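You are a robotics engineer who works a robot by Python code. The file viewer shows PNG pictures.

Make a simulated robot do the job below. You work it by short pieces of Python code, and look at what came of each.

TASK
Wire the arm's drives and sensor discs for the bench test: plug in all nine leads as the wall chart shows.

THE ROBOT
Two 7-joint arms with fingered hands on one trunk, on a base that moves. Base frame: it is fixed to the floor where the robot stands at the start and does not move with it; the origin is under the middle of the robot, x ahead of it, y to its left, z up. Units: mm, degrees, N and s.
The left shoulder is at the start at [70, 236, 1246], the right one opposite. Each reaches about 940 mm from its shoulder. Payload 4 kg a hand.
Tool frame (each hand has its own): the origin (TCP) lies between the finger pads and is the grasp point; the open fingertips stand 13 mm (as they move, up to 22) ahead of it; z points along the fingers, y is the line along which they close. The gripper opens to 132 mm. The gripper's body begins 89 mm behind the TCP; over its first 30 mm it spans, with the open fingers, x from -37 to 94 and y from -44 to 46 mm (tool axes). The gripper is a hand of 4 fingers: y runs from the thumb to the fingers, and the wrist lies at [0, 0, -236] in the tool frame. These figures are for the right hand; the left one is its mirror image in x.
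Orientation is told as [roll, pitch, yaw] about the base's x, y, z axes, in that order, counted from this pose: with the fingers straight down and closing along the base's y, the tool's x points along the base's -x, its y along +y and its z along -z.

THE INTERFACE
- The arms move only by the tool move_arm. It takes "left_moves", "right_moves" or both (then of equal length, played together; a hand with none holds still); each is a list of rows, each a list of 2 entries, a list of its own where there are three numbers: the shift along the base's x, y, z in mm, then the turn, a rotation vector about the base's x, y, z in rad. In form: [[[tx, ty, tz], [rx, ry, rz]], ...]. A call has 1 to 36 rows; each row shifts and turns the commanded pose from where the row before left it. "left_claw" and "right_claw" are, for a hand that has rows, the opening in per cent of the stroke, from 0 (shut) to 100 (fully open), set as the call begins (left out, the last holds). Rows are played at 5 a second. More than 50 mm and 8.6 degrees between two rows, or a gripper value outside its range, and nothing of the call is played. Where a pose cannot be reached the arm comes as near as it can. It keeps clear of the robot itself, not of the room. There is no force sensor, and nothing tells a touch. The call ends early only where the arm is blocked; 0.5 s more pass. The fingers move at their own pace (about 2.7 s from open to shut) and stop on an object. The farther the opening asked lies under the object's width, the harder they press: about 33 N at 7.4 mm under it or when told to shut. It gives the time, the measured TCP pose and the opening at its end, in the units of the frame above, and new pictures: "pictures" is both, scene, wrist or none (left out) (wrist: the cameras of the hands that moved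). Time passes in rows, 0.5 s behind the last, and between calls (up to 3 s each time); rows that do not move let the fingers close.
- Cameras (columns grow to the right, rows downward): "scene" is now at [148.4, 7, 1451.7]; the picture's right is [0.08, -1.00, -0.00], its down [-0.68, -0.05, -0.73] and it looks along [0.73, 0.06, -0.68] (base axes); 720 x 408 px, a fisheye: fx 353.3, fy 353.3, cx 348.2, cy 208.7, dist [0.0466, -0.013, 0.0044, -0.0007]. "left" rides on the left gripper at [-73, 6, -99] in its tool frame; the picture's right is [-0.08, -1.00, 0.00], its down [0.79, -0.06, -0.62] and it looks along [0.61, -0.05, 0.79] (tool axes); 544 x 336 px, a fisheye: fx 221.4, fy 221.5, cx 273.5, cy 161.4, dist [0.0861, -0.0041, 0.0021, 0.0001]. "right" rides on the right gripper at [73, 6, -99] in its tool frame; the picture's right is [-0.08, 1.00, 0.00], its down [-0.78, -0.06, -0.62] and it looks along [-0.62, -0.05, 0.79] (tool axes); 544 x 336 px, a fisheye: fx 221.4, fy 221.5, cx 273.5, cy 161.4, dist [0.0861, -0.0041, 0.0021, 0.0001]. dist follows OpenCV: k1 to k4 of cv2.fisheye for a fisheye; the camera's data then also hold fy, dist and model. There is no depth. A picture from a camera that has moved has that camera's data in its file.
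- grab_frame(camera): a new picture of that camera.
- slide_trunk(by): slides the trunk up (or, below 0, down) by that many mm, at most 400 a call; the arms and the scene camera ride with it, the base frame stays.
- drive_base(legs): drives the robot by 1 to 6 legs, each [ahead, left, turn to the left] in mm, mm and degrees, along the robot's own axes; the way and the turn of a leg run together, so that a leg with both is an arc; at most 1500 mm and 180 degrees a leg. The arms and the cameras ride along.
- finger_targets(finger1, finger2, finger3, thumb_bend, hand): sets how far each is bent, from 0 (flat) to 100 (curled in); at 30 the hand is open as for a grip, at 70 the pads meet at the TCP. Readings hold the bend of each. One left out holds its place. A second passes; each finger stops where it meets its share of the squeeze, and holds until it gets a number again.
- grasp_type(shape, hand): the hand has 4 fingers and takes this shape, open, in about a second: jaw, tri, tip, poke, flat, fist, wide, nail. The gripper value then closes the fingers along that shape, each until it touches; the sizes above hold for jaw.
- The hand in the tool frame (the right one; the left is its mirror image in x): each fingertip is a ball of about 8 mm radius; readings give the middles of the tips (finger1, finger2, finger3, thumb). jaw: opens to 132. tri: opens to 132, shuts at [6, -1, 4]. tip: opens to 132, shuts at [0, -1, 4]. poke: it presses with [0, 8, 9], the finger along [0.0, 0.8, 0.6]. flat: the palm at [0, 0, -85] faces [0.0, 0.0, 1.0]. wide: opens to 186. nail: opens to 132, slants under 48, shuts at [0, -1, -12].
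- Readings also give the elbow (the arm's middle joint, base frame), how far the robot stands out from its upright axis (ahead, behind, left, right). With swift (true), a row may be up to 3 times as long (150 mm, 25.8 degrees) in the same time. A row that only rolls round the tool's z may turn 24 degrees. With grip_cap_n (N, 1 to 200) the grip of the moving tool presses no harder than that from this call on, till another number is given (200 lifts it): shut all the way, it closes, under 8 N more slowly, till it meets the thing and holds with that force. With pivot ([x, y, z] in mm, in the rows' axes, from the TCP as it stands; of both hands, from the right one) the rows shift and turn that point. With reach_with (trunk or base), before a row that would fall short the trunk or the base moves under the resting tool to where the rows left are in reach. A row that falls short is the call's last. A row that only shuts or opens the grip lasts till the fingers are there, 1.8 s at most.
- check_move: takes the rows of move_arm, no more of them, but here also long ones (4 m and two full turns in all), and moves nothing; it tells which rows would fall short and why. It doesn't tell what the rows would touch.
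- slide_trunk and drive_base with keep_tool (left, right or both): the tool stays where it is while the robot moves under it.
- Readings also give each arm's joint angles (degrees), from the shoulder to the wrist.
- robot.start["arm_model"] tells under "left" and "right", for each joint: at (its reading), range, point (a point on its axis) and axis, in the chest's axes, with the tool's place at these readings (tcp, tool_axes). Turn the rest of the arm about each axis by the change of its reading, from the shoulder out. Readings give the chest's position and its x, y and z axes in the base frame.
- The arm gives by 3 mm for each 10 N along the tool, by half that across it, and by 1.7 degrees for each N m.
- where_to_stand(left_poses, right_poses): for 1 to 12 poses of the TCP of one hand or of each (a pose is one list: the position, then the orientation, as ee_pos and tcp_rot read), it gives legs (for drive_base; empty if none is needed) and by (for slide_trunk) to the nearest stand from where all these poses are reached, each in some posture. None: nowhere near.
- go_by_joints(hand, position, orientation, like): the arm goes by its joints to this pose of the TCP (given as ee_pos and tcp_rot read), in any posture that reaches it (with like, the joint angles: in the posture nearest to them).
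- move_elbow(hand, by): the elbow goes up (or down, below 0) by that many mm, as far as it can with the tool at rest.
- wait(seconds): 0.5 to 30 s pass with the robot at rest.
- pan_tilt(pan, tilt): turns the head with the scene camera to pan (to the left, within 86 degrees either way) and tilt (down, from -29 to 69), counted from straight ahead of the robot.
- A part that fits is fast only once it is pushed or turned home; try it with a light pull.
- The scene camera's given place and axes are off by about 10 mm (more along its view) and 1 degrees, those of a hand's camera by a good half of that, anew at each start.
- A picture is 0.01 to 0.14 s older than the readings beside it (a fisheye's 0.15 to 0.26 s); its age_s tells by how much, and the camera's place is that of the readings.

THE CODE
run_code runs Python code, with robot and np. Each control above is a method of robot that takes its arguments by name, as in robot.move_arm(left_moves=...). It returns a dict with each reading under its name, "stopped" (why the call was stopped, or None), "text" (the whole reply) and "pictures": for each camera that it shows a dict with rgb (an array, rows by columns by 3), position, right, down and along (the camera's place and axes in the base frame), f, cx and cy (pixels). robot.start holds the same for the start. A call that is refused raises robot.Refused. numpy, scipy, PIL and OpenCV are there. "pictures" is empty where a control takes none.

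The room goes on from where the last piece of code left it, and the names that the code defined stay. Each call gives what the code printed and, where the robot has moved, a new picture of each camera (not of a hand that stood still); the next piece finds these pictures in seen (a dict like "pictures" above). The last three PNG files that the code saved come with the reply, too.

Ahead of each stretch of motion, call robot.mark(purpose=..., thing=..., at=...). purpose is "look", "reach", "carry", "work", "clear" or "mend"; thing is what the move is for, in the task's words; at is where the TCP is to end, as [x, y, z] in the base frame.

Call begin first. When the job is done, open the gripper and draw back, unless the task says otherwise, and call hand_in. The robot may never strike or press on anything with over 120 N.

Request:
begin()

```text
The code runs in /workdir/runs/start0.
clock: 0.0
left_ee_pos: [458.2, 157.5, 1140.8]
left_tcp_rot: [0.0, 0.0, -0.1]
left_grip_width: 132.0
left_shape: jaw
left_bend: [30.0, 30.0, 30.0, 30.0]
left_fingertips: [[-23.1, 73.5, 5.0], [0.0, 74.1, 5.6], [22.8, 73.7, 4.8], [0.2, -75.6, 4.4]]
left_joint angles: [133.7, 34.1, -107.9, 113.0, -83.7, 35.6, -104.8]
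left_elbow: [294.5, 403.8, 1448.5]
right_ee_pos: [434.0, -215.9, 1122.3]
right_tcp_rot: [0.1, 0.1, 0.0]
right_grip_width: 131.9
right_shape: jaw
right_bend: [30.0, 30.0, 30.0, 30.0]
right_fingertips: [[23.3, 74.0, 4.6], [-0.1, 73.3, 4.4], [-23.0, 74.4, 4.8], [-0.3, -74.7, 4.3]]
right_joint angles: [136.4, 44.1, -111.9, 121.3, -83.7, 33.5, 72.7]
right_elbow: [264.4, -457.7, 1432.7]
trunk travel left (down, up): [-725.0, 215.0]
robot x, y, heading: [-0.5, 2.0, -0.1]
stands out: [559.0, 288.0, 479.0, 533.0]
chest position: [4.3, 0.7, 1245.7]
chest axes: [[1.0, 0.0, -0.0032], [0.0, 1.0, 0.0002], [0.0032, -0.0002, 1.0]]
head pan, tilt: [4.5, 42.9]
at 0 s; pictures: scene, right, left
```

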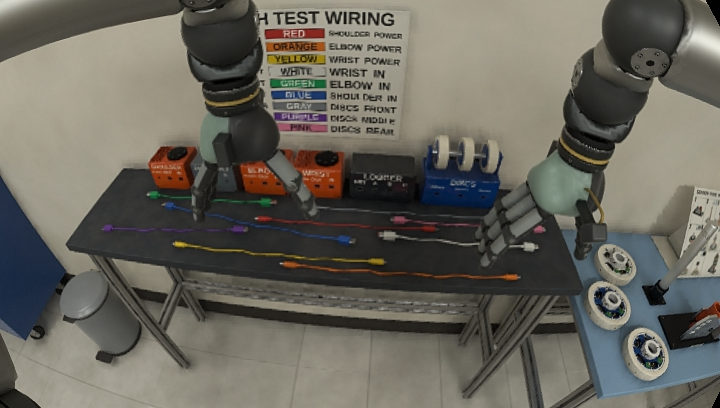

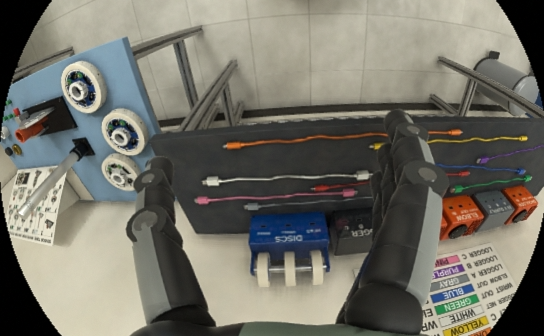

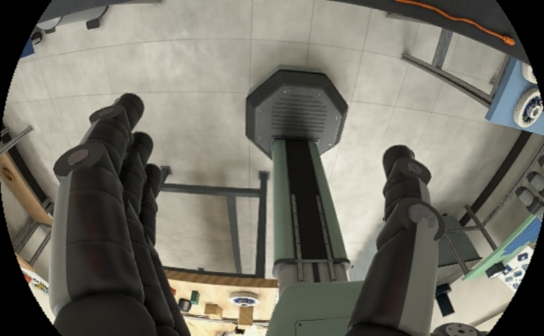

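```python
import numpy as np, cv2, json
from PIL import Image
S=robot.start
print(S.keys())
print(S['text'])
for k,p in S['pictures'].items():
    print(k,{a:(b if a!='rgb' else b.shape) for a,b in p.items()})
print(S['arm_model'])
def crop(p,box,s,name):
    im=Image.fromarray(p['rgb'] if isinstance(p,dict) else p).crop(box)
    im=im.resize((int(im.width*s),int(im.height*s)),Image.LANCZOS); im.save(name)
crop(S['pictures']['scene'],(220,0,440,150),5,'a.png')
crop(S['pictures']['scene'],(60,120,600,310),3,'b.png')
crop(S['pictures']['right'],(130,100,544,336),3.5,'c.png')
```

```text
dict_keys(['stopped', 'text', 'clock', 'left_ee_pos', 'left_tcp_rot', 'left_grip_width', 'left_shape', 'left_bend', 'left_fingertips', 'left_joint angles', 'left_elbow', 'right_ee_pos', 'right_tcp_rot', 'right_grip_width', 'right_shape', 'right_bend', 'right_fingertips', 'right_joint angles', 'right_elbow', 'trunk travel left (down, up)', 'robot x, y, heading', 'stands out', 'chest position', 'chest axes', 'head pan, tilt', 'pictures', 'arm_model'])
clock: 0.0
left_ee_pos: [458.2, 157.5, 1140.8]
left_tcp_rot: [0.0, 0.0, -0.1]
left_grip_width: 132.0
left_shape: jaw
left_bend: [30.0, 30.0, 30.0, 30.0]
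left_fingertips: [[-23.1, 73.5, 5.0], [0.0, 74.1, 5.6], [22.8, 73.7, 4.8], [0.2, -75.6, 4.4]]
left_joint angles: [133.7, 34.1, -107.9, 113.0, -83.7, 35.6, -104.8]
left_elbow: [294.5, 403.8, 1448.5]
right_ee_pos: [434.0, -215.9, 1122.3]
right_tcp_rot: [0.1, 0.1, 0.0]
right_grip_width: 131.9
right_shape: jaw
right_bend: [30.0, 30.0, 30.0, 30.0]
right_fingertips: [[23.3, 74.0, 4.6], [-0.1, 73.3, 4.4], [-23.0, 74.4, 4.8], [-0.3, -74.7, 4.3]]
right_joint angles: [136.4, 44.1, -111.9, 121.3, -83.7, 33.5, 72.7]
right_elbow: [264.4, -457.7, 1432.7]
trunk travel left (down, up): [-725.0, 215.0]
robot x, y, heading: [-0.5, 2.0, -0.1]
stands out: [559.0, 288.0, 479.0, 533.0]
chest position: [4.3, 0.7, 1245.7]
chest axes: [[1.0, 0.0, -0.0032], [0.0, 1.0, 0.0002], [0.0032, -0.0002, 1.0]]
head pan, tilt: [4.5, 42.9]
scene {'position': array([ 148.4,    7. , 1451.7]), 'right': array([ 7.840e-02, -9.969e-01, -5.000e-04]), 'down': array([-0.6805, -0.0531, -0.7308]), 'along': array([ 0.7285,  0.0576, -0.6826]), 'f': 353.3, 'cx': 348.2, 'cy': 208.7, 'fy': 353.3, 'dist': array([ 0.0466, -0.013 ,  0.0044, -0.0007]), 'model': 'fisheye', 'age_s': 0.229, 'rgb': (408, 720, 3)}
right {'position': array([ 360.7, -209.8, 1218.9]), 'right': array([ 7.670e-02,  9.971e-01, -1.000e-04]), 'down': array([ 0.7856, -0.0604,  0.6158]), 'along': array([ 0.614 , -0.0473, -0.7879]), 'f': 221.4, 'cx': 273.5, 'cy': 161.4, 'fy': 221.5, 'dist': array([ 0.0861, -0.0041,  0.0021,  0.0001]), 'model': 'fisheye', 'age_s': 0.175, 'rgb': (336, 544, 3)}
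left {'position': array([ 531.6,  164.8, 1239.1]), 'right': array([ 0.0783, -0.997 ,  0.0016]), 'down': array([-0.7842, -0.0606,  0.6176]), 'along': array([-0.6156, -0.0496, -0.7865]), 'f': 221.4, 'cx': 273.5, 'cy': 161.4, 'fy': 221.5, 'dist': array([ 0.0861, -0.0041,  0.0021,  0.0001]), 'model': 'fisheye', 'age_s': 0.185, 'rgb': (336, 544, 3)}
{'left': {'at': [133.67, 34.07, -107.91, 112.96, -83.68, 35.57, -104.82], 'range': [[-66.0, 170.0], [-23.0, 147.0], [-147.0, 147.0], [2.0, 144.0], [-84.0, 84.0], [-115.0, 115.0], [-172.0, 172.0]], 'point': [[66.1, 162.5, 0.5], [66.1, 235.8, 0.4], [128.3, 294.2, 60.2], [292.3, 405.7, 204.4], [405.7, 147.7, 198.2], [450.2, 159.4, 134.6], [450.5, 159.3, 79.6]], 'axis': [[0.0, -1.0, 0.0002], [-0.6928, 0.0002, 0.7212], [-0.5974, -0.5603, -0.5738], [0.535, 0.2545, -0.8056], [-0.7831, -0.2085, -0.5859], [-0.2563, 0.9666, -0.0014], [-0.0054, 0.0, 1.0]], 'slides': [False, False, False, False, False, False, False], 'tcp': [451.5, 159.3, -101.8], 'tool_axes': [[-1.0, -0.0006, -0.0054], [-0.0006, 1.0, -0.0001], [0.0054, 0.0, -1.0]]}, 'right': {'at': [136.43, 44.12, -111.92, 121.35, -83.7, 33.5, 72.71], 'range': [[-66.0, 170.0], [-23.0, 147.0], [-147.0, 147.0], [2.0, 144.0], [-84.0, 84.0], [-115.0, 115.0], [-172.0, 172.0]], 'point': [[66.1, -162.0, 0.5], [66.1, -235.2, 0.5], [117.4, -307.8, 54.9], [259.8, -456.1, 188.5], [383.9, -203.0, 180.8], [425.6, -215.9, 115.6], [425.9, -216.0, 60.6]], 'axis': [[0.0, -1.0, 0.0002], [0.7267, -0.0002, -0.687], [0.4932, -0.696, 0.5219], [-0.4956, 0.2682, 0.8261], [0.7931, -0.2479, 0.5563], [0.2975, 0.9547, 0.0013], [0.0054, -0.0003, -1.0]], 'slides': [False, False, False, False, False, False, False], 'tcp': [426.9, -216.0, -120.8], 'tool_axes': [[-1.0, 0.0003, -0.0054], [0.0003, 1.0, -0.0003], [0.0054, -0.0003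, -1.0]]}}
at 0 s; pictures: a.png, b.png, c.png
```

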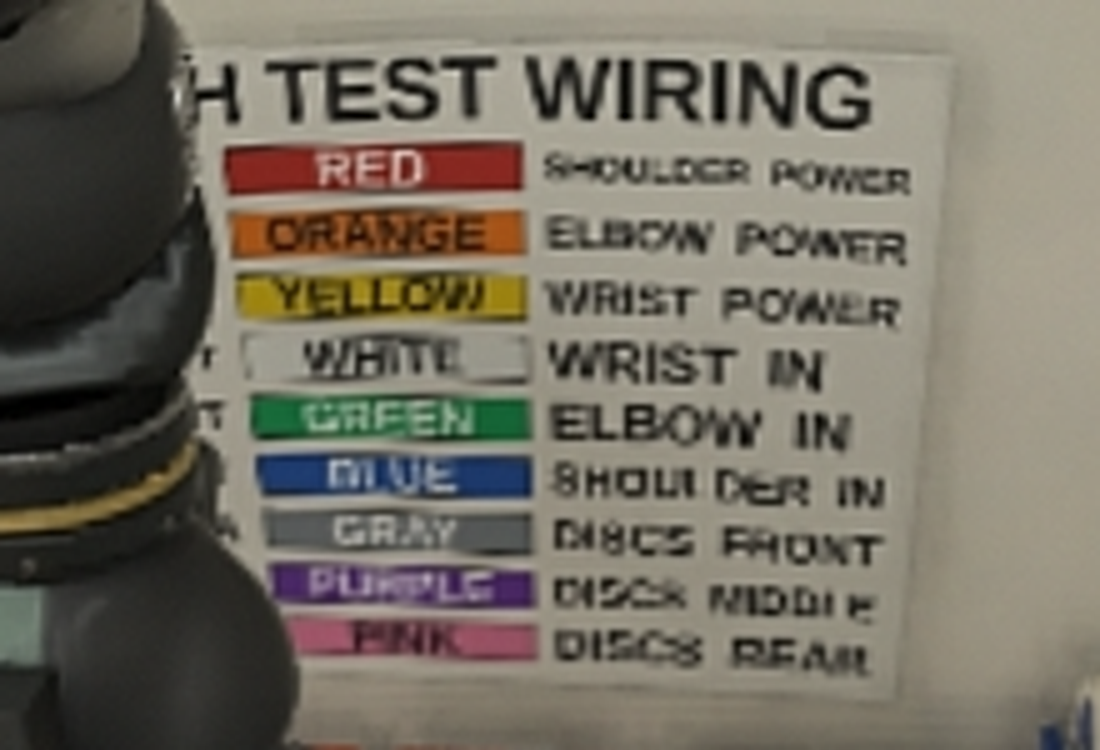

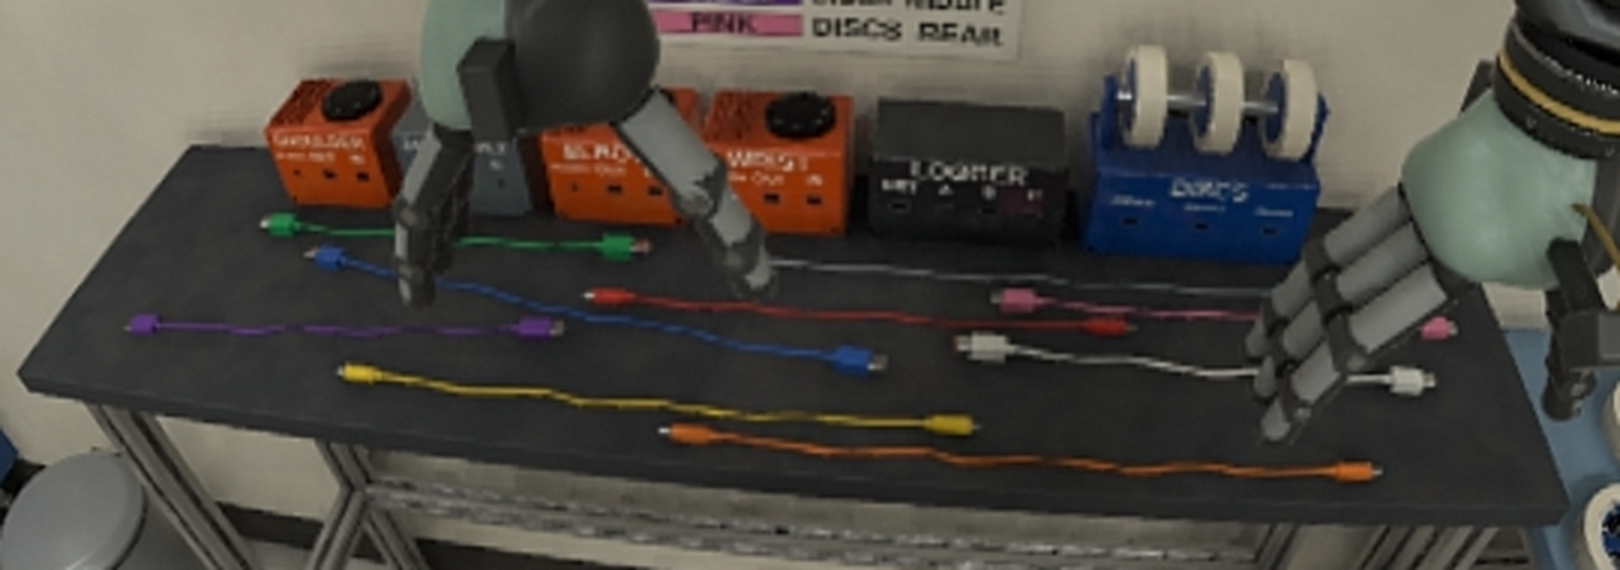

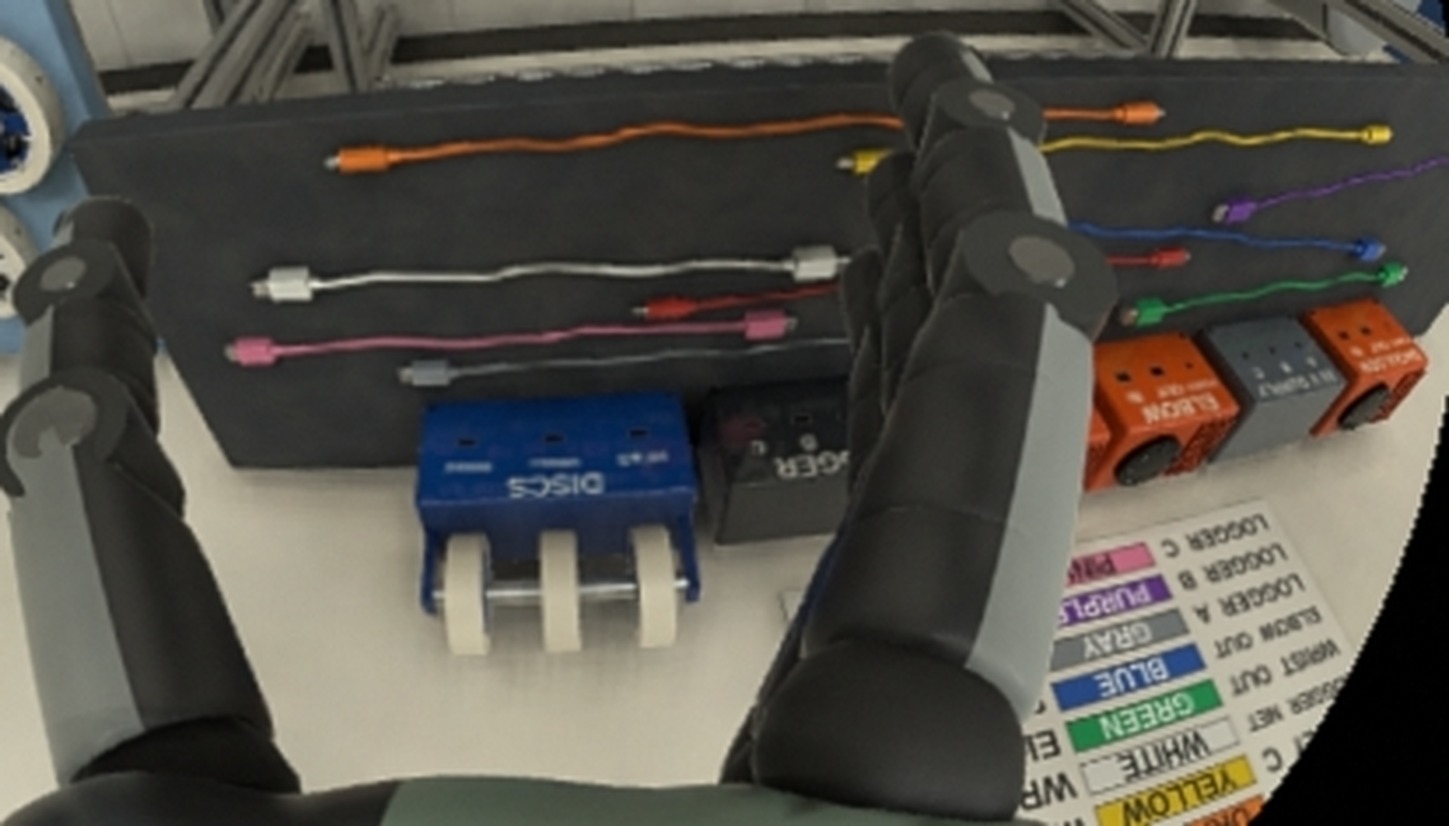

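```python
from scipy.spatial.transform import Rotation as Rot
from scipy.optimize import least_squares
np.set_printoptions(precision=1,suppress=True,linewidth=150)
def camR(p):
    M=np.array([p['right'],p['down'],p['along']],float).T
    U,_,Vt=np.linalg.svd(M); return U@Vt
def ray(p,uv):
    uv=np.atleast_2d(np.array(uv,float))
    x=(uv[:,0]-p['cx'])/p['f']; y=(uv[:,1]-p['cy'])/p['fy']
    td=np.hypot(x,y); th=td.copy(); k=p['dist']
    for _ in range(12):
        f=th*(1+k[0]*th**2+k[1]*th**4+k[2]*th**6+k[3]*th**8)-td
        df=1+3*k[0]*th**2+5*k[1]*th**4+7*k[2]*th**6+9*k[3]*th**8
        th=th-f/df
    s=np.sin(th)/np.maximum(td,1e-9)
    d=np.stack([x*s,y*s,np.cos(th)],1)
    return (camR(p)@d.T).T
def proj(p,P):
    P=np.array(P,float); sh=P.shape[:-1]; P=P.reshape(-1,3)
    c=(P-p['position'])@camR(p)
    r=np.hypot(c[:,0],c[:,1]); th=np.arctan2(r,c[:,2]); k=p['dist']
    td=th*(1+k[0]*th**2+k[1]*th**4+k[2]*th**6+k[3]*th**8)
    s=td/np.maximum(r,1e-9)
    return np.stack([p['cx']+p['f']*c[:,0]*s,p['cy']+p['fy']*c[:,1]*s],1).reshape(sh+(2,))
def onplane(p,uv,n=(0,0,1),d=0):
    r=ray(p,uv); n=np.array(n,float); t=(d-p['position']@n)/(r@n)
    o=p['position']+r*t[:,None]
    return o[0] if len(o)==1 else o
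def tri(obs):
    A=np.zeros((3,3));b=np.zeros(3)
    for p,uv in obs:
        d=ray(p,uv)[0]; M=np.eye(3)-np.outer(d,d); A+=M; b+=M@p['position']
    X=np.linalg.solve(A,b)
    return X,[np.round(proj(p,X)-uv,1) for p,uv in obs]
def warp(p,o,ex,ey,w,h,s):
    # picture of plane: origin o top-left, ex right, ey down, w,h mm, s px/mm
    u,v=np.meshgrid((np.arange(int(w*s))+.5)/s,(np.arange(int(h*s))+.5)/s)
    P=np.array(o,float)+u[...,None]*np.array(ex,float)+v[...,None]*np.array(ey,float)
    m=proj(p,P).astype(np.float32)
    return cv2.remap(p['rgb'],m[...,0],m[...,1],cv2.INTER_CUBIC)
def save(im,name): Image.fromarray(im).save(name)
s0=S['pictures']['scene']; r0=S['pictures']['right']
def B(x,y): return (60+(x+.5)/3-.5,120+(y+.5)/3-.5)
def C(x,y): return (130+(x+.5)/3.5-.5,100+(y+.5)/3.5-.5)
for n,a,b in [('orR',(1355,471),(363,159)),('orL',(688,434),(1135,113)),('yeL',(359,373),(1377,133)),('whL',(989,347),(814,263)),('whR',(1409,380),(290,284)),('piL',(1017,299),(767,324)),('redL',(611,296),(1170,258)),('grR',(619,246),(1151,311)),('grL',(282,224),(1392,274)),('puR',(535,327),(1238,209)),
  ('d1',(1132,221),(639,433)),('d2',(1201,226),(554,438)),('d3',(1269,231),(466,442)),('logB',(989,210),(801,419)),('el_in',(655,190),(1123,377)),('el_out',(614,189),(1157,371)),('shin',(362,177),(1344,335)),('corner',(1566,505),(73,140))]:
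    print(n,*tri([(s0,B(*a)),(r0,C(*b))]))
```

```text
orR [ 580.2 -302.1  878.5] [array([-0.2, -0.6]), array([-0.3, -0.7])]
orL [586.5 165.5 869.1] [array([0.1, 1.5]), array([0.3, 1.4])]
yeL [604.2 428.4 879. ] [array([-0. ,  2.5]), array([0.4, 2.1])]
whL [681.  -42.1 876.3] [array([-0. ,  0.7]), array([0.1, 0.8])]
whR [ 642.  -351.6  906.5] [array([ 0. , -0.4]), array([-0. , -0.4])]
piL [734.8 -64.2 874.5] [array([-0.1,  0.8]), array([0. , 0.8])]
redL [704.6 249.6 880.5] [array([-0.1,  1.6]), array([0.1, 1.4])]
grR [755.8 255.6 885.2] [array([-0.2,  1.8]), array([0.1, 1.7])]
grL [756.6 578.1 887.7] [array([-0.2,  2.4]), array([0.2, 2. ])]
puR [666.9 301.7 878. ] [array([-0.1,  2.2]), array([0.2, 1.9])]
d1 [ 787.4 -153.1  915.8] [array([-0.2,  0.7]), array([-0.1,  0.8])]
d2 [ 786.5 -209.5  915.9] [array([-0.2,  0.6]), array([-0.2,  0.7])]
d3 [ 789.6 -268.3  913. ] [array([-0.2,  0.4]), array([-0.1,  0.5])]
logB [795.  -39.5 911.2] [array([-0.3,  1.1]), array([-0.1,  1.2])]
el_in [796.9 231.3 911.9] [array([-0.3,  1.7]), array([-0. ,  1.6])]
el_out [796.  266.1 912.1] [array([-0.3,  1.6]), array([0. , 1.5])]
shin [793.  500.3 916. ] [array([-0.3,  2.1]), array([0.1, 1.8])]
corner [ 569.9 -491.5  848.5] [array([-1. , -0.2]), array([-1.2, -0.2])]
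at 0 s; pictures: none, as the robot has not moved
```

```python
import time
def avg(cam,n=4):
    ps=[robot.grab_frame(camera=cam) for _ in range(n)]
    p=dict(ps[-1]['pictures'][cam]); p['rgb']=np.mean([q['pictures'][cam]['rgb'] for q in ps],0).round().astype(np.uint8); return p
s0a=avg('scene',8); r0a=avg('right',8)
def grid(im,o,ex,ey,s,step=50,ax=(1,0)):
    im=im.copy(); h,w=im.shape[:2]
    for e,L,horiz in((ex,w,True),(ey,h,False)):
        i=int(np.argmax(np.abs(e))); sg=e[i]
        a,b=sorted([o[i],o[i]+sg*L/s])
        for v in np.arange(np.ceil(a/step)*step,b,step):
            q=int((v-o[i])*sg*s)
            if horiz: cv2.line(im,(q,0),(q,8),(0,255,255),1); cv2.putText(im,'%d'%v,(q-12,20),0,.4,(0,255,255),1)
            else: cv2.line(im,(0,q),(8,q),(0,255,255),1); cv2.putText(im,'%d'%v,(10,q+4),0,.4,(0,255,255),1)
    return im
def top(p,x0=520,x1=830,y0=-480,y1=760,z=878,s=1.3,step=50):
    o=(x1,y1,z); return grid(warp(p,o,(0,-1,0),(-1,0,0),y1-y0,x1-x0,s),o,(0,-1,0),(-1,0,0),s,step)
def front(p,y0=-350,y1=650,z0=860,z1=1000,x=792,s=1.6,step=50):
    o=(x,y1,z1); return grid(warp(p,o,(0,-1,0),(0,0,-1),y1-y0,z1-z0,s),o,(0,-1,0),(0,0,-1),s,step)
save(np.vstack([top(s0a),top(r0a)]),'a.png')
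save(np.vstack([front(s0a),front(r0a)]),'b.png')
save(front(r0a,y0=-50,y1=550,z0=950,z1=1400,x=905,s=1.6),'c.png')
print(np.abs(s0a['rgb'].astype(int)-s0['rgb']).mean())
```

```text
0.6253631082062454
at 0 s; pictures: a.png, b.png, c.png
```

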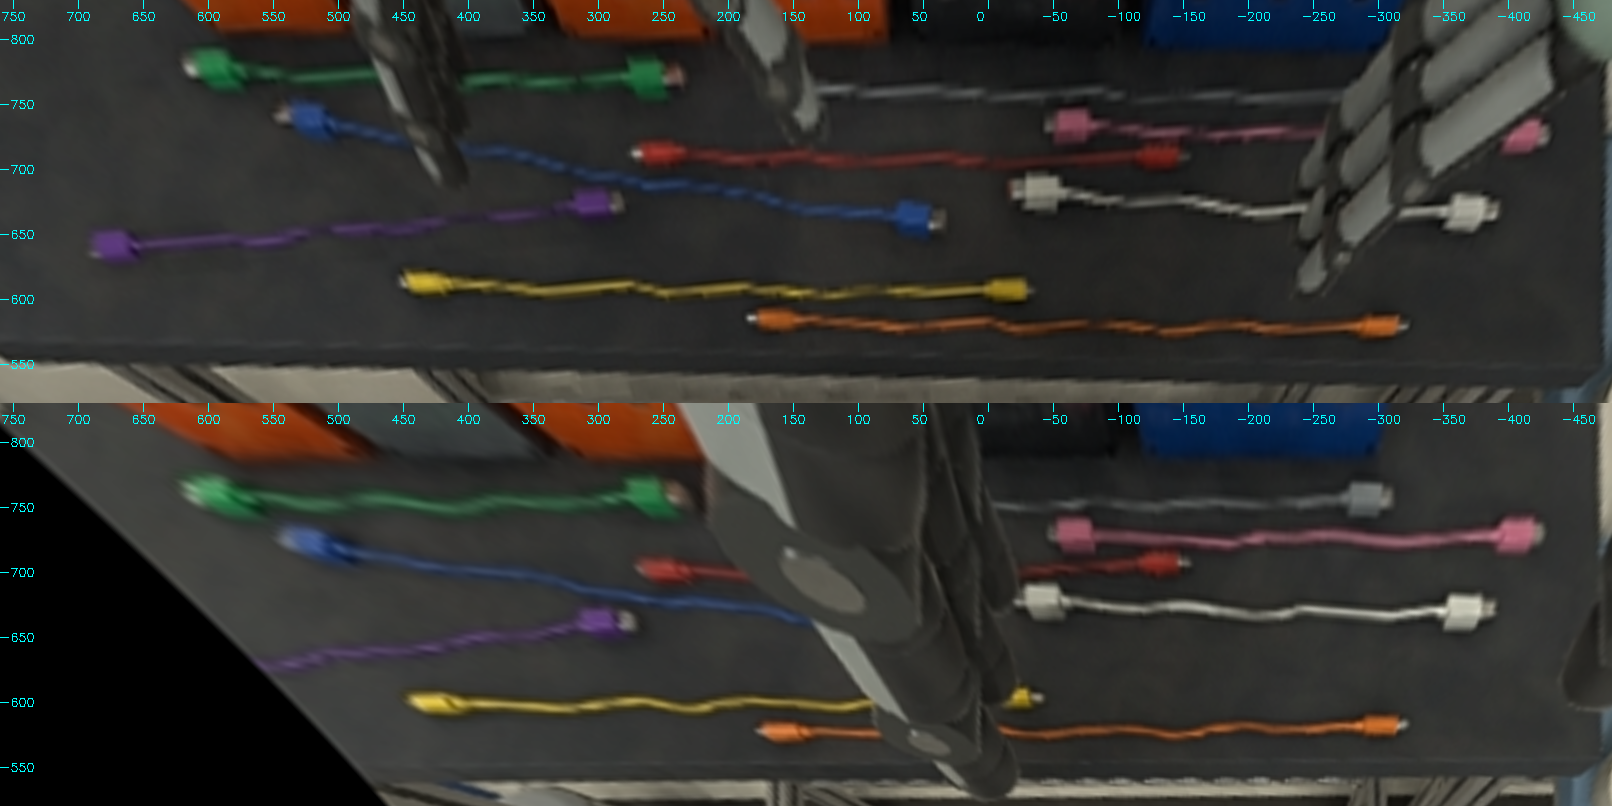

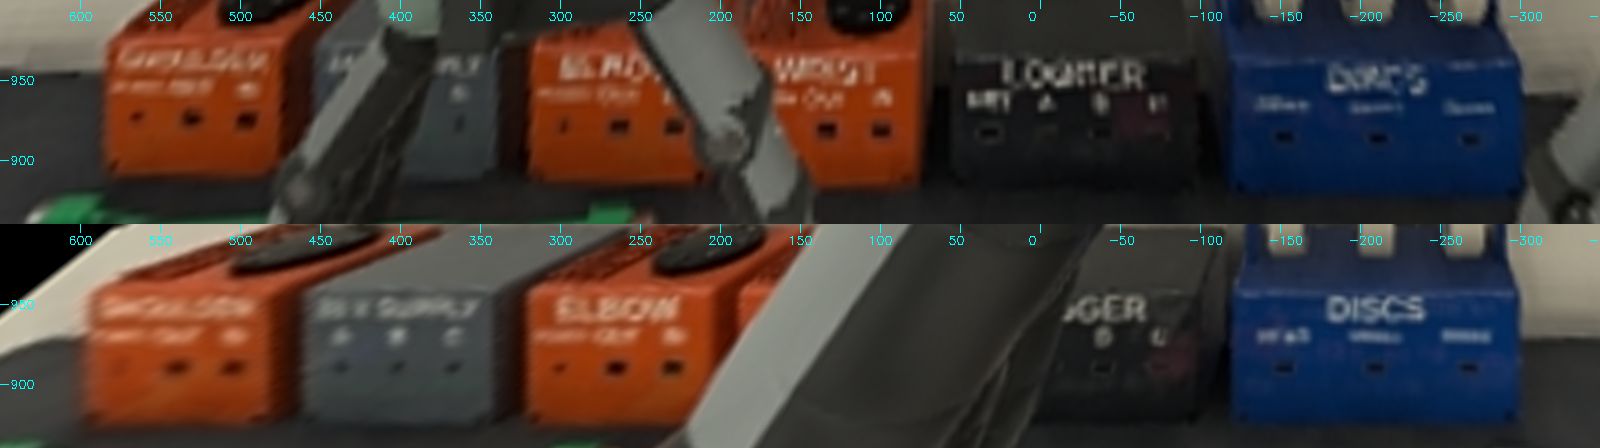

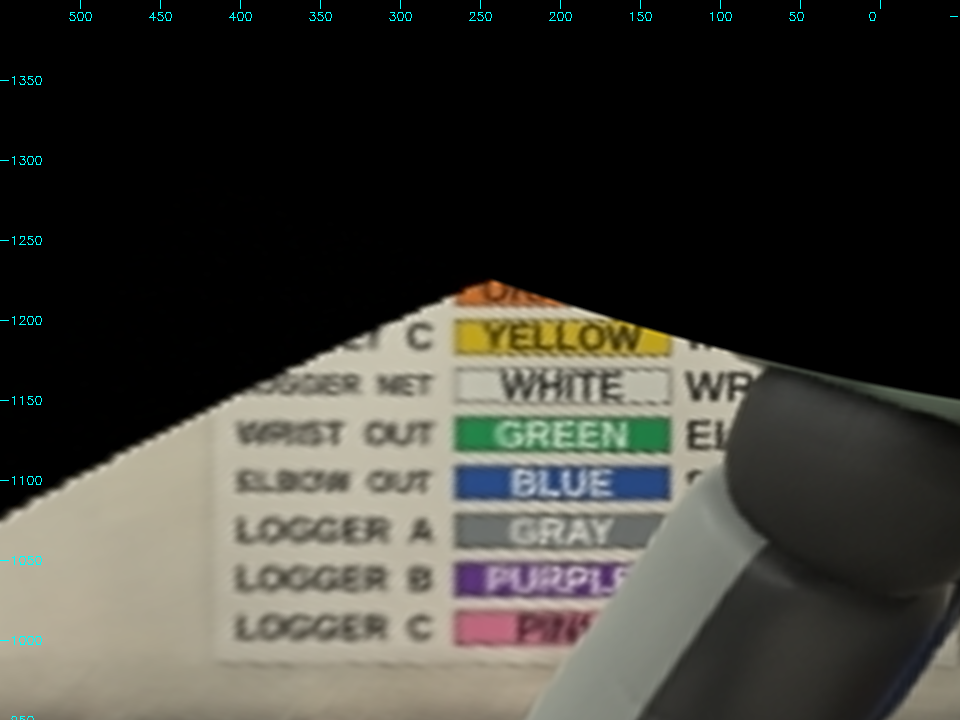

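```python
R0=np.diag([-1.,1,-1])
def rpy2R(r): return Rot.from_euler('xyz',r,degrees=True).as_matrix()@R0
def R2rpy(R): return Rot.from_matrix(R@R0).as_euler('xyz',degrees=True)
def ori(hand,head,tilt,roll=0):
    # head: direction in which the plug points (deg, 0=+x); tilt: fingers lean forward; camera behind
    base=R0 if hand=='right' else Rot.from_euler('z',180,degrees=True).as_matrix()@R0
    return (Rot.from_euler('z',head,degrees=True)*Rot.from_euler('x',roll,degrees=True)*Rot.from_euler('y',-tilt,degrees=True)).as_matrix()@base
AM=S['arm_model']
def fk(hand,q,allp=False):
    m=AM[hand]; R=np.eye(3); t=np.zeros(3); pts=[]
    for i in range(7):
        a=np.array(m['axis'][i]); a/=np.linalg.norm(a); p=np.array(m['point'][i])
        pts.append(R@p+t)
        Ri=Rot.from_rotvec(a*np.radians(q[i]-m['at'][i])).as_matrix()
        t=R@(p-Ri@p)+t; R=R@Ri
    P=R@np.array(m['tcp'])+t; Rt=R@np.array(m['tool_axes']).T
    return (P,Rt,np.array(pts)) if allp else (P,Rt)
def ik(hand,P,R,q0,chest=(4.3,.7,1245.7),margin=4,w=0.02):
    rg=np.array(AM[hand]['range']); lo=rg[:,0]+margin; hi=rg[:,1]-margin
    q0=np.clip(q0,lo+.1,hi-.1); Pc=np.array(P)-np.array(chest)
    def f(q):
        p,r=fk(hand,q); return np.r_[p-Pc,Rot.from_matrix(r@R.T).as_rotvec()*300,w*(q-q0)]
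    s=least_squares(f,q0,bounds=(lo,hi)); e=f(s.x)
    return s.x,np.linalg.norm(e[:6])
print(ori('right',0,25).round(2)[:,2],ori('left',0,25).round(2)[:,2])
qR=np.array(S['right_joint angles']); qL=np.array(S['left_joint angles']); qL2=qR*np.array([1,1,1,1,1,1,1.])
for ch in [(4,0,1246),(124,0,1246),(124,0,1346),(124,0,1146)]:
  print('chest',ch)
  for P,h in [((770,-268,913),0),((770,32,913),0),((770,230,913),0),((728,-410,878),-90),((668,-367,878),-90),((708,-132,878),-90),((660,57,878),-90),((730,-66,878),90),((757,150,878),90),((582,162,878),90)]:
    best=None
    for tr in range(4):
        q,e=ik('right',P,ori('right',h,22),qR+(np.random.randn(7)*30 if tr else 0),ch)
        if best is None or e<best[1]-.5: best=(q,e)
        if e<.5: break
    print(P,h,best[0],round(best[1],1),(fk('right',best[0],True)[2][3]+ch))
```

```text
[ 0.4  0.  -0.9] [ 0.4  0.  -0.9]
chest (4, 0, 1246)
(770, -268, 913) 0 [ 103.1   22.8 -132.9   61.2  -44.6   12.9   47. ] 0.0 [ 395.3 -348.6 1301.4]
(770, 32, 913) 0 [ 80.6 -15.9 -51.   10.2 -56.8 -46.6   0.3] 0.2 [ 396.4 -116.4 1213.5]
(770, 230, 913) 0 [ 65.7 -19.  -46.   35.2 -41.1 -60.8  -3. ] 88.5 [ 372.2 -100.8 1135.4]
(728, -410, 878) -90 [  87.2    7.3 -143.    17.3  -71.6   27.4  108.2] 17.4 [ 415.6 -260.3 1205.5]
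(668, -367, 878) -90 [  96.6   17.4 -132.    50.6  -74.9   11.6  123.6] 0.0 [ 408.7 -316.6 1265.9]
(708, -132, 878) -90 [  88.5  -16.2 -143.    20.6  -78.7   30.3  128.9] 27.3 [ 397.7 -120.1 1213.8]
(660, 57, 878) -90 [  93.   -19.  -121.    39.3  -80.    13.6  147.6] 73.5 [ 390.2  -96.7 1248.1]
(730, -66, 878) 90 [  94.1    2.2 -143.    37.9  -26.3   54.1  -21. ] 0.1 [ 418.8 -229.9 1247.6]
(757, 150, 878) 90 [  86.7  -19.  -143.    19.2  -24.3   52.    -7.5] 51.3 [ 390.5 -104.3 1203.8]
(582, 162, 878) 90 [ 101.7   -8.8 -130.9   67.1  -28.6   28.     1.9] 0.0 [ 406.6 -158.4 1296.6]
chest (124, 0, 1246)
(770, -268, 913) 0 [ 109.7   39.8 -128.8   95.6  -50.1   -5.2   54.5] 0.0 [ 462.6 -438.6 1324.2]
(770, 32, 913) 0 [ 104.5   -2.2 -122.2   75.9  -57.3    0.3   80.4] 0.0 [ 529.1 -195.1 1318.3]
(770, 230, 913) 0 [ 76.  -19.  -72.9  43.5 -72.1 -42.   47.6] 48.7 [ 501.8  -93.8 1179.6]
(728, -410, 878) -90 [ 101.6   31.9 -129.8   72.7  -74.9    2.4  129.6] 0.0 [ 495.4 -398.2 1289.8]
(668, -367, 878) -90 [ 104.5   35.1 -128.8   91.3  -77.5   -1.6  143.6] 0.0 [ 483.5 -415.  1303.4]
(708, -132, 878) -90 [  99.8   -0.4 -126.7   68.2  -80.    14.1  154.9] 0.0 [ 535.3 -207.6 1288.3]
(660, 57, 878) -90 [  99.1  -19.  -122.7   61.4  -80.    19.6  166.7] 31.1 [ 508.5  -97.1 1281.1]
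(730, -66, 878) 90 [ 105.4   19.7 -134.3   82.3  -30.6   27.8  -17.7] 0.0 [ 518.3 -331.3 1315. ]
(757, 150, 878) 90 [  99.   -13.  -138.5   52.   -23.4   39.1    1.3] 0.0 [ 523.4 -136.9 1276.4]
(582, 162, 878) 90 [ 103.4   -1.9 -121.8   93.8  -34.8    8.7    9.2] 0.0 [ 530.6 -197.  1311.7]
chest (124, 0, 1346)
(770, -268, 913) 0 [  98.4   36.4 -131.9   89.   -39.9  -10.    52.2] 0.0 [ 483.5 -422.4 1369.6]
(770, 32, 913) 0 [  93.3   -5.1 -126.8   68.2  -51.2   -5.2   77.6] 0.0 [ 534.4 -179.4 1348.8]
(770, 230, 913) 0 [ 51.6 -19.  -53.5  45.8 -36.9 -68.4   1. ] 43.7 [ 453.2  -98.3 1163. ]
(728, -410, 878) -90 [  88.7   28.5 -128.7   62.6  -67.6   -1.2  127.9] 0.0 [ 506.7 -379.3 1321. ]
(668, -367, 878) -90 [  91.4   32.2 -128.3   82.   -70.2   -7.6  141.6] 0.0 [ 497.7 -399.3 1335.8]
(708, -132, 878) -90 [  86.1   -3.1 -126.4   55.4  -76.9    6.1  150.6] 0.0 [ 533.7 -191.3 1305.4]
(660, 57, 878) -90 [  82.9  -19.  -119.5   49.9  -80.     4.5  160.7] 37.2 [ 505.5  -96.3 1292.8]
(730, -66, 878) 90 [  94.3   15.2 -138.8   73.2  -22.9   25.3  -19.1] 0.0 [ 531.5 -306.4 1349.6]
(757, 150, 878) 90 [  83.6  -17.7 -143.    35.5  -22.4   39.6   -4.1] 0.1 [ 510.6 -111.4 1286.2]
(582, 162, 878) 90 [  92.8   -6.3 -129.8   84.9  -28.1    4.9    4.5] 0.0 [ 533.4 -173.4 1344.5]
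chest (124, 0, 1146)
(770, -268, 913) 0 [ 120.2   40.8 -125.7   97.5  -59.3    2.5   55.4] 0.0 [ 440.6 -442.8 1272.2]
(770, 32, 913) 0 [ 114.9   -0.8 -118.6   78.2  -62.4    8.6   80.4] 0.0 [ 510.7 -202.6 1280. ]
(770, 230, 913) 0 [ 96.  -19.  -89.   48.4 -77.3 -15.2  64.6] 51.1 [ 506.4  -92.4 1181.4]
(728, -410, 878) -90 [ 114.7   31.5 -133.9   77.1  -80.    10.4  128.6] 0.0 [ 478.7 -397.2 1256.6]
(668, -367, 878) -90 [ 120.2   33.7 -134.4   96.3  -80.     9.4  143.2] 0.0 [ 461.2 -409.5 1279.8]
(708, -132, 878) -90 [ 114.    -1.1 -130.4   74.6  -80.    26.4  155. ] 0.0 [ 514.8 -204.8 1270.2]
(660, 57, 878) -90 [ 113.7  -19.  -123.5   67.4  -80.    32.5  167.4] 29.8 [ 489.5  -97.3 1260.5]
(730, -66, 878) 90 [ 115.6   22.1 -130.9   86.4  -37.3   33.9  -15.9] 0.0 [ 496.9 -343.8 1271.8]
(757, 150, 878) 90 [ 109.9  -10.4 -133.8   57.8  -27.5   43.9    2.9] 0.0 [ 514.6 -150.4 1242.2]
(582, 162, 878) 90 [ 113.3    1.5 -114.7   97.9  -40.3   16.3   13.3] 0.0 [ 514.4 -215.7 1273.3]
at 0 s; pictures: none, as the robot has not moved
```

```python
LOG=[]
def st(r,h=('left','right')):
    global last; last=r
    print('t',r['clock'],'stopped',r['stopped'],'base',r['robot x, y, heading'],'chest',r['chest position'])
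    for k in h: print(k,r[k+'_ee_pos'],r[k+'_tcp_rot'],'w',r[k+'_grip_width'],'q',r[k+'_joint angles'])
robot.mark(purpose='reach',thing='the leads on the bench',at=[634,-86,1122])
r=robot.drive_base(legs=[[200,130,0]]); st(r); print(r['text'][:300])
```

```text
t 2.4 stopped None base [202.6, 127.5, 0.2] chest [205.7, 130.3, 1245.7]
left [658.3, 290.6, 1140.7] [0.0, 0.0, 0.0] w 132.0 q [133.7, 34.1, -107.9, 113.0, -83.7, 35.7, -104.8]
right [635.7, -86.1, 1119.8] [0.1, 0.1, 0.1] w 131.9 q [136.4, 44.1, -111.9, 121.3, -83.7, 33.5, 72.7]
clock: 2.4
left_ee_pos: [658.3, 290.6, 1140.7]
left_tcp_rot: [0.0, 0.0, 0.0]
left_grip_width: 132.0
left_shape: jaw
left_bend: [30.0, 30.0, 30.0, 30.0]
left_fingertips: [[-23.1, 73.5, 5.0], [0.0, 74.1, 5.6], [22.8, 73.7, 4.8], [0.2, -75.6, 4.4]]
left_joint angles: [133.7, 34.1, -107.9, 113.0, -83.7,
at 2 s; pictures: scene, right, left
```

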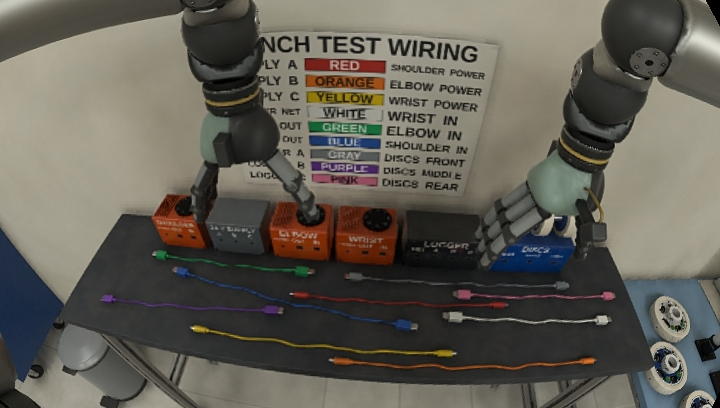

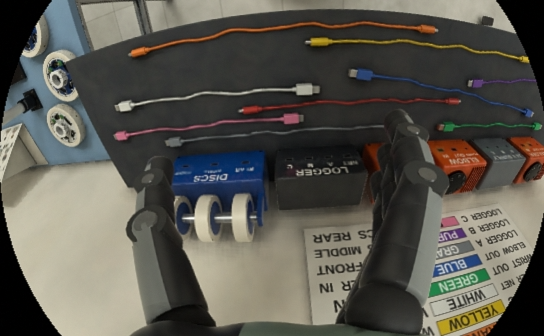

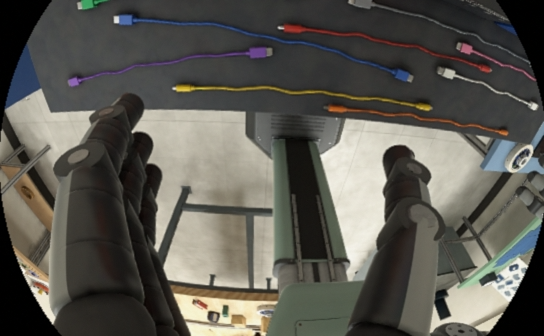

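```python
s1=avg('scene',6); r1=avg('right',6); l1=avg('left',6)
save(np.vstack([top(s1),top(r1),top(l1)]),'a.png')
save(np.vstack([front(s1),front(r1)]),'b.png')
def zoomtop(p,c,z=878,hw=35,hh=22,s=5):
    return warp(p,(c[0]+hh,c[1]+hw,z),(0,-1,0),(-1,0,0),2*hw,2*hh,s)
cs=[(680,-42),(730,-66),(660,57),(605,-15),(668,-367)]
save(np.vstack([np.hstack([zoomtop(p,c,s=4.5) for c in cs]) for p in (s1,r1)]),'c.png')
```

```text
at 2 s; pictures: a.png, b.png, c.png
```

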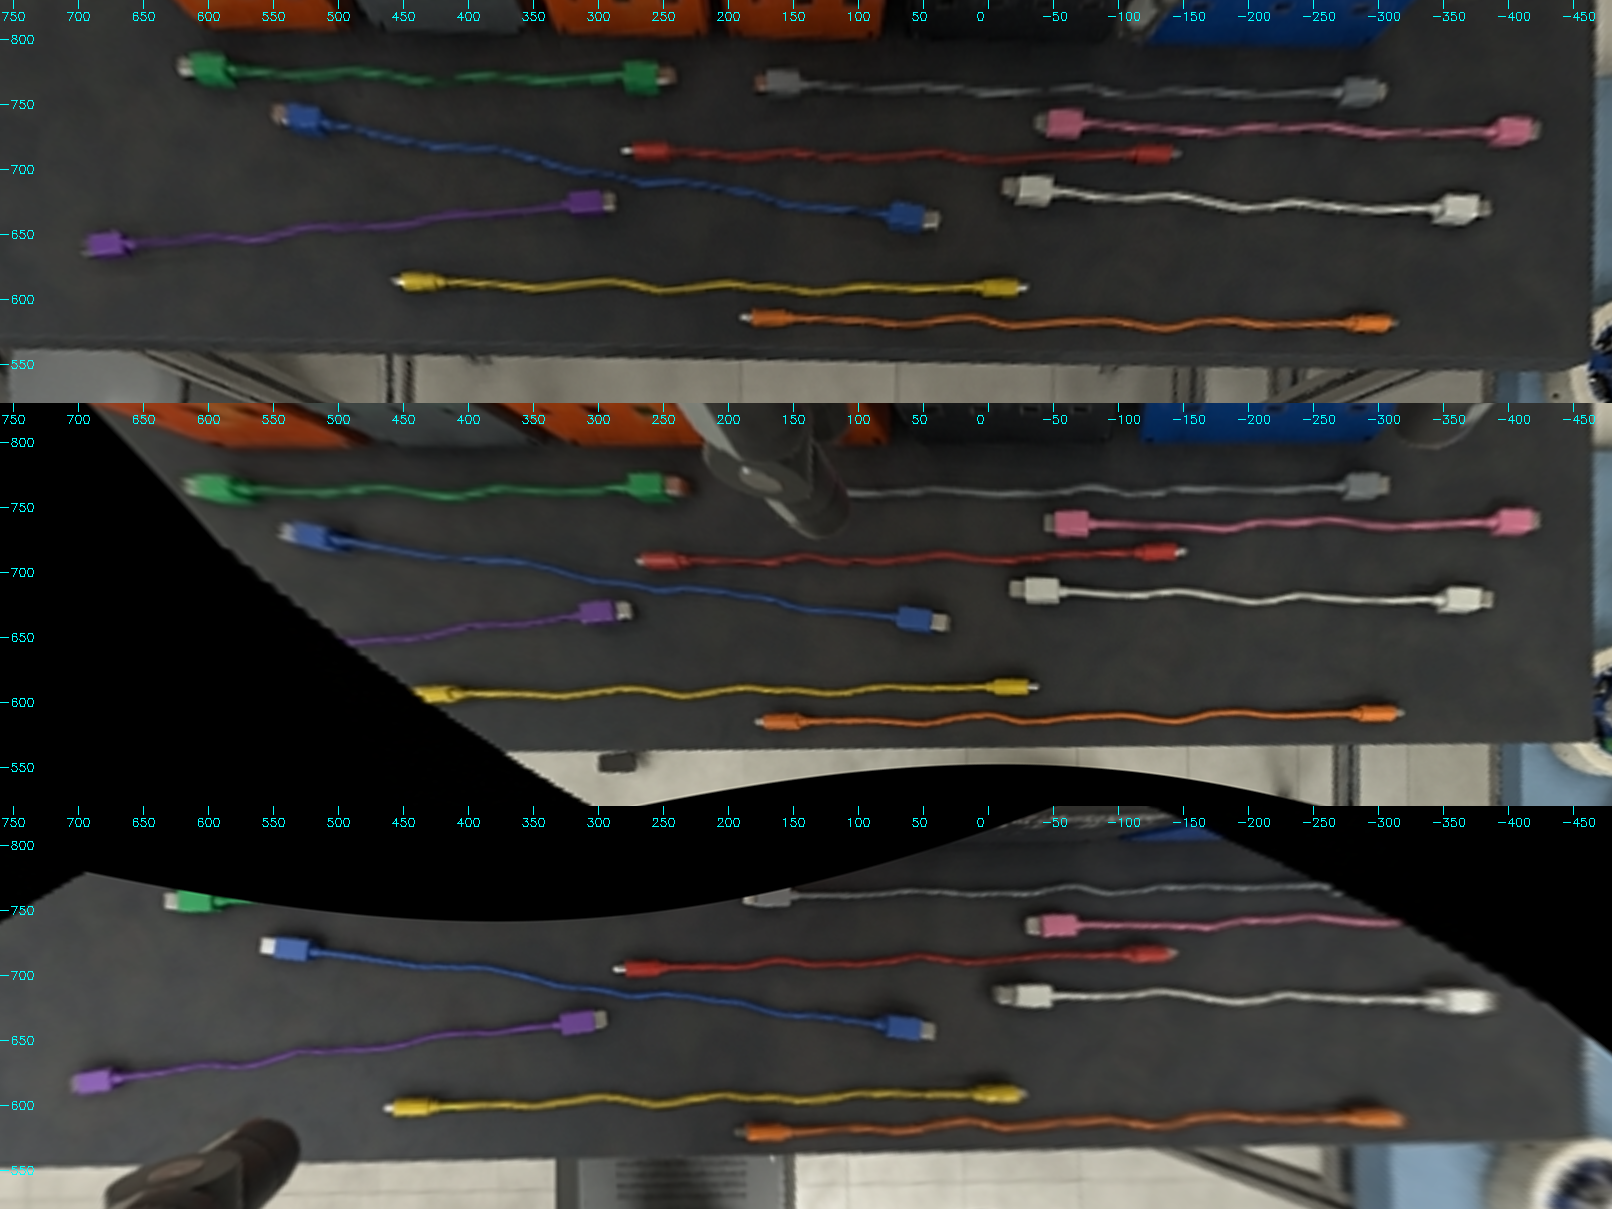

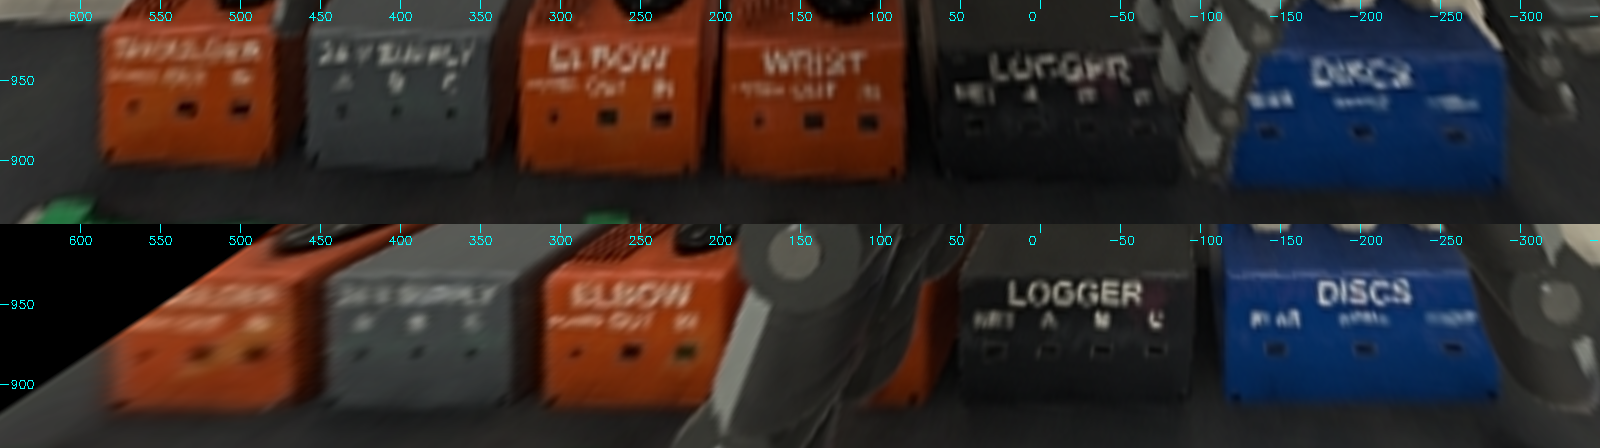

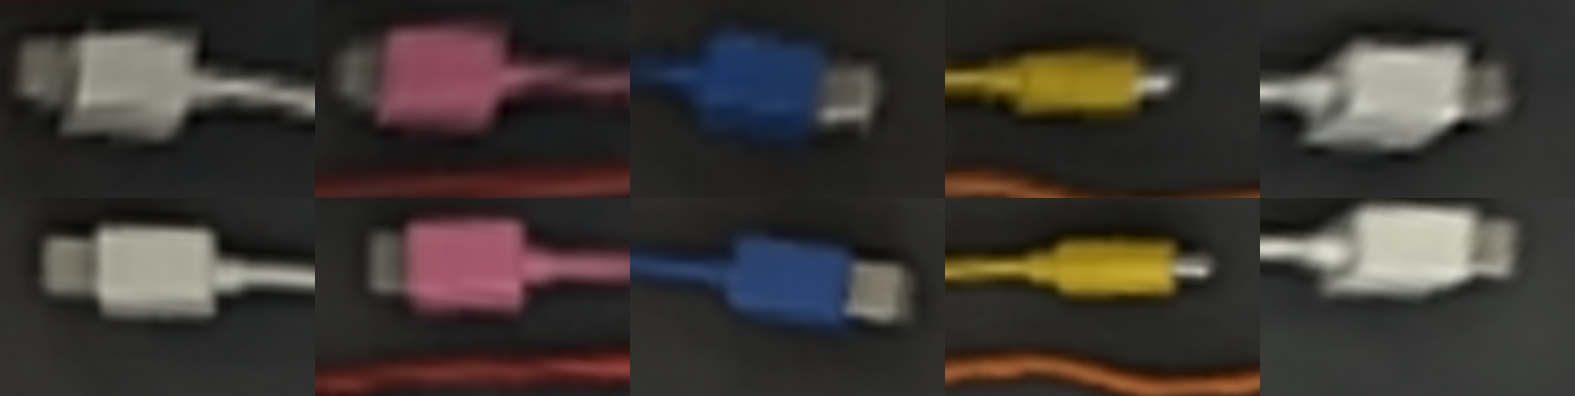

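```python
CMD={}
def meas(h,r=None):
    r=r or last; return np.array(r[h+'_ee_pos'],float),rpy2R(r[h+'_tcp_rot'])
for h in('left','right'): CMD[h]=meas(h)
def path(h,wps,step=40,ang=7.5,smooth=True):
    # waypoints (P,R) -> rows ; rounded corners
    P0,Rp=CMD[h]; pts=[(P0,Rp)]+[(np.array(p,float),R) for p,R in wps]
    seg=[max(np.linalg.norm(b[0]-a[0])/step,np.degrees(Rot.from_matrix(b[1]@a[1].T).magnitude())/ang,1e-6) for a,b in zip(pts,pts[1:])]
    cum=np.r_[0,np.cumsum(seg)]; n=int(np.ceil(cum[-1]-1e-6))
    out=[]
    for s in np.linspace(0,cum[-1],n+1)[1:]:
        i=min(np.searchsorted(cum,s-1e-9)-1,len(seg)-1); i=max(i,0); u=(s-cum[i])/seg[i]; a,b=pts[i],pts[i+1]
        out.append((a[0]+u*(b[0]-a[0]),Rot.from_rotvec(u*Rot.from_matrix(b[1]@a[1].T).as_rotvec()).as_matrix()@a[1]))
    return out
def rows(h,poses):
    P,R=CMD[h]; o=[]
    for p,r in poses:
        o.append([list(map(float,p-P)),list(map(float,Rot.from_matrix(r@R.T).as_rotvec()))]); P,R=p,r
    return o
def pct(w): return float(np.clip(w/132*100,0,100))
def play(L=None,R=None,lw=None,rw=None,quiet=False,**kw):
    n=max(len(L or []),len(R or [])); a={}
    for h,ps,w in(('left',L,lw),('right',R,rw)):
        if ps:
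            ps=list(ps)+[ps[-1]]*(n-len(ps)); a[h+'_moves']=rows(h,ps)
            if w is not None: a[h+'_claw']=pct(w)
    r=robot.move_arm(**a,**kw)
    global last; last=r
    hs=[h for h,ps in(('left',L),('right',R)) if ps]
    for h,ps in(('left',L),('right',R)):
        if ps: CMD[h]=ps[-1]
    if not quiet: st(r,hs)
    for h in hs:
        p,Rm=meas(h,r); e=p-CMD[h][0]
        if not quiet or r['stopped']: print(' err',h,e,np.degrees(Rot.from_matrix(Rm@CMD[h][1].T).as_rotvec()),r['stopped'])
    if r['stopped']: print(r['text'])
    return r
def chk(L=None,R=None):
    a={}
    if L: a['left_moves']=rows('left',L)
    if R: a['right_moves']=rows('right',R)
    print(robot.check_move(**a)['text'])
ps=path('left',[((700,290,1010),ori('left',-90,20))]); chk(L=ps); print(len(ps))
robot.mark(purpose='reach',thing='green lead',at=[700,290,1010])
r=robot.grasp_type(shape='tip',hand='left'); print(r['left_fingertips'],r['left_bend'],r['left_grip_width'])
r=play(L=ps,lw=28); print(r['left_fingertips'],r['left_bend'])
```

```text
every row is in reach
left fingertips at the last pose, as now bent (base frame): [[625.0, 310.0, 998.0], [625.0, 288.0, 1005.0], [625.0, 267.0, 1013.0], [775.0, 289.0, 1006.0]]
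13
[[-24.1, 100.7, -11.1], [0.0, 74.1, 5.6], [22.9, 101.1, -10.6], [-0.4, -76.7, 3.2]] [2.0, 30.0, 2.0, 25.0] 132.1
t 7.1 stopped None base [202.5, 127.5, 0.2] chest [204.9, 130.2, 1244.5]
left [698.7, 291.5, 1010.0] [0.1, 20.1, 90.0] w 28.5 q [115.6, 49.2, -112.9, 113.0, -61.7, 22.6, -22.5]
 err left [-1.3  1.5  0. ] [-0.1  0.1 -0. ] None
[[-23.0, 101.8, -12.6], [-0.1, 20.4, 4.4], [22.9, 101.7, -12.4], [-0.1, -24.1, 4.0]] [1.0, 62.0, 1.0, 61.0]
at 7 s; pictures: scene, left
```

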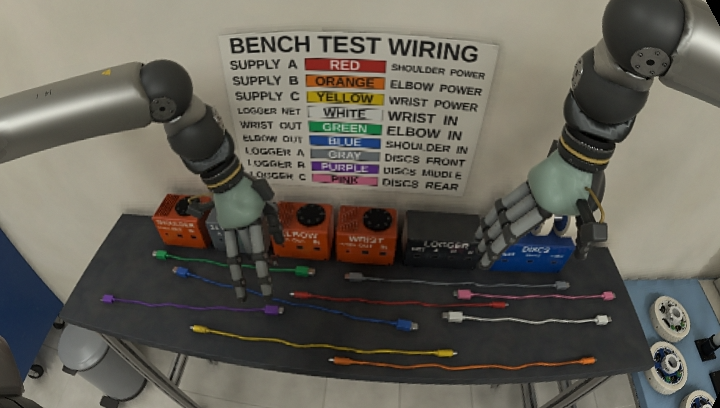

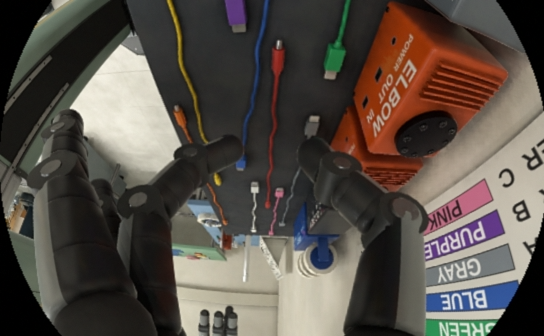

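```python
PICS=[]
def snap(h,n=3,tag=''):
    p=avg(h,n); p['hand']=h; p['tag']=tag
    if h!='scene':
        p['P'],p['R']=meas(h); p['tips']=np.array(last[h+'_fingertips']); p['q']=last[h+'_joint angles']
    PICS.append(p); p['id']=len(PICS)-1; return p
l2=snap('left'); s2=snap('scene')
def toolplane(p,x=0,y0=-90,y1=120,z0=-110,z1=30,s=5):
    P,R=p['P'],p['R']; o=P+R@np.array([x,y1,z0])
    im=warp(p,o,-R[:,1],R[:,2],y1-y0,z1-z0,s)
    im=grid(im,(x,y1,z0),(0,-1,0),(0,0,1),s,10)
    for t in p['tips']:
        cv2.circle(im,(int((y1-t[1])*s),int((t[2]-z0)*s)),8*s,(0,255,0),1)
    return im
save(cv2.convertScaleAbs(toolplane(l2),alpha=1.8),'a.png')
crop(l2,(0,0,544,336),2.6,'b.png')
crop(s2,(140,130,340,320),5,'c.png')
```

```text
at 7 s; pictures: a.png, b.png, c.png
```

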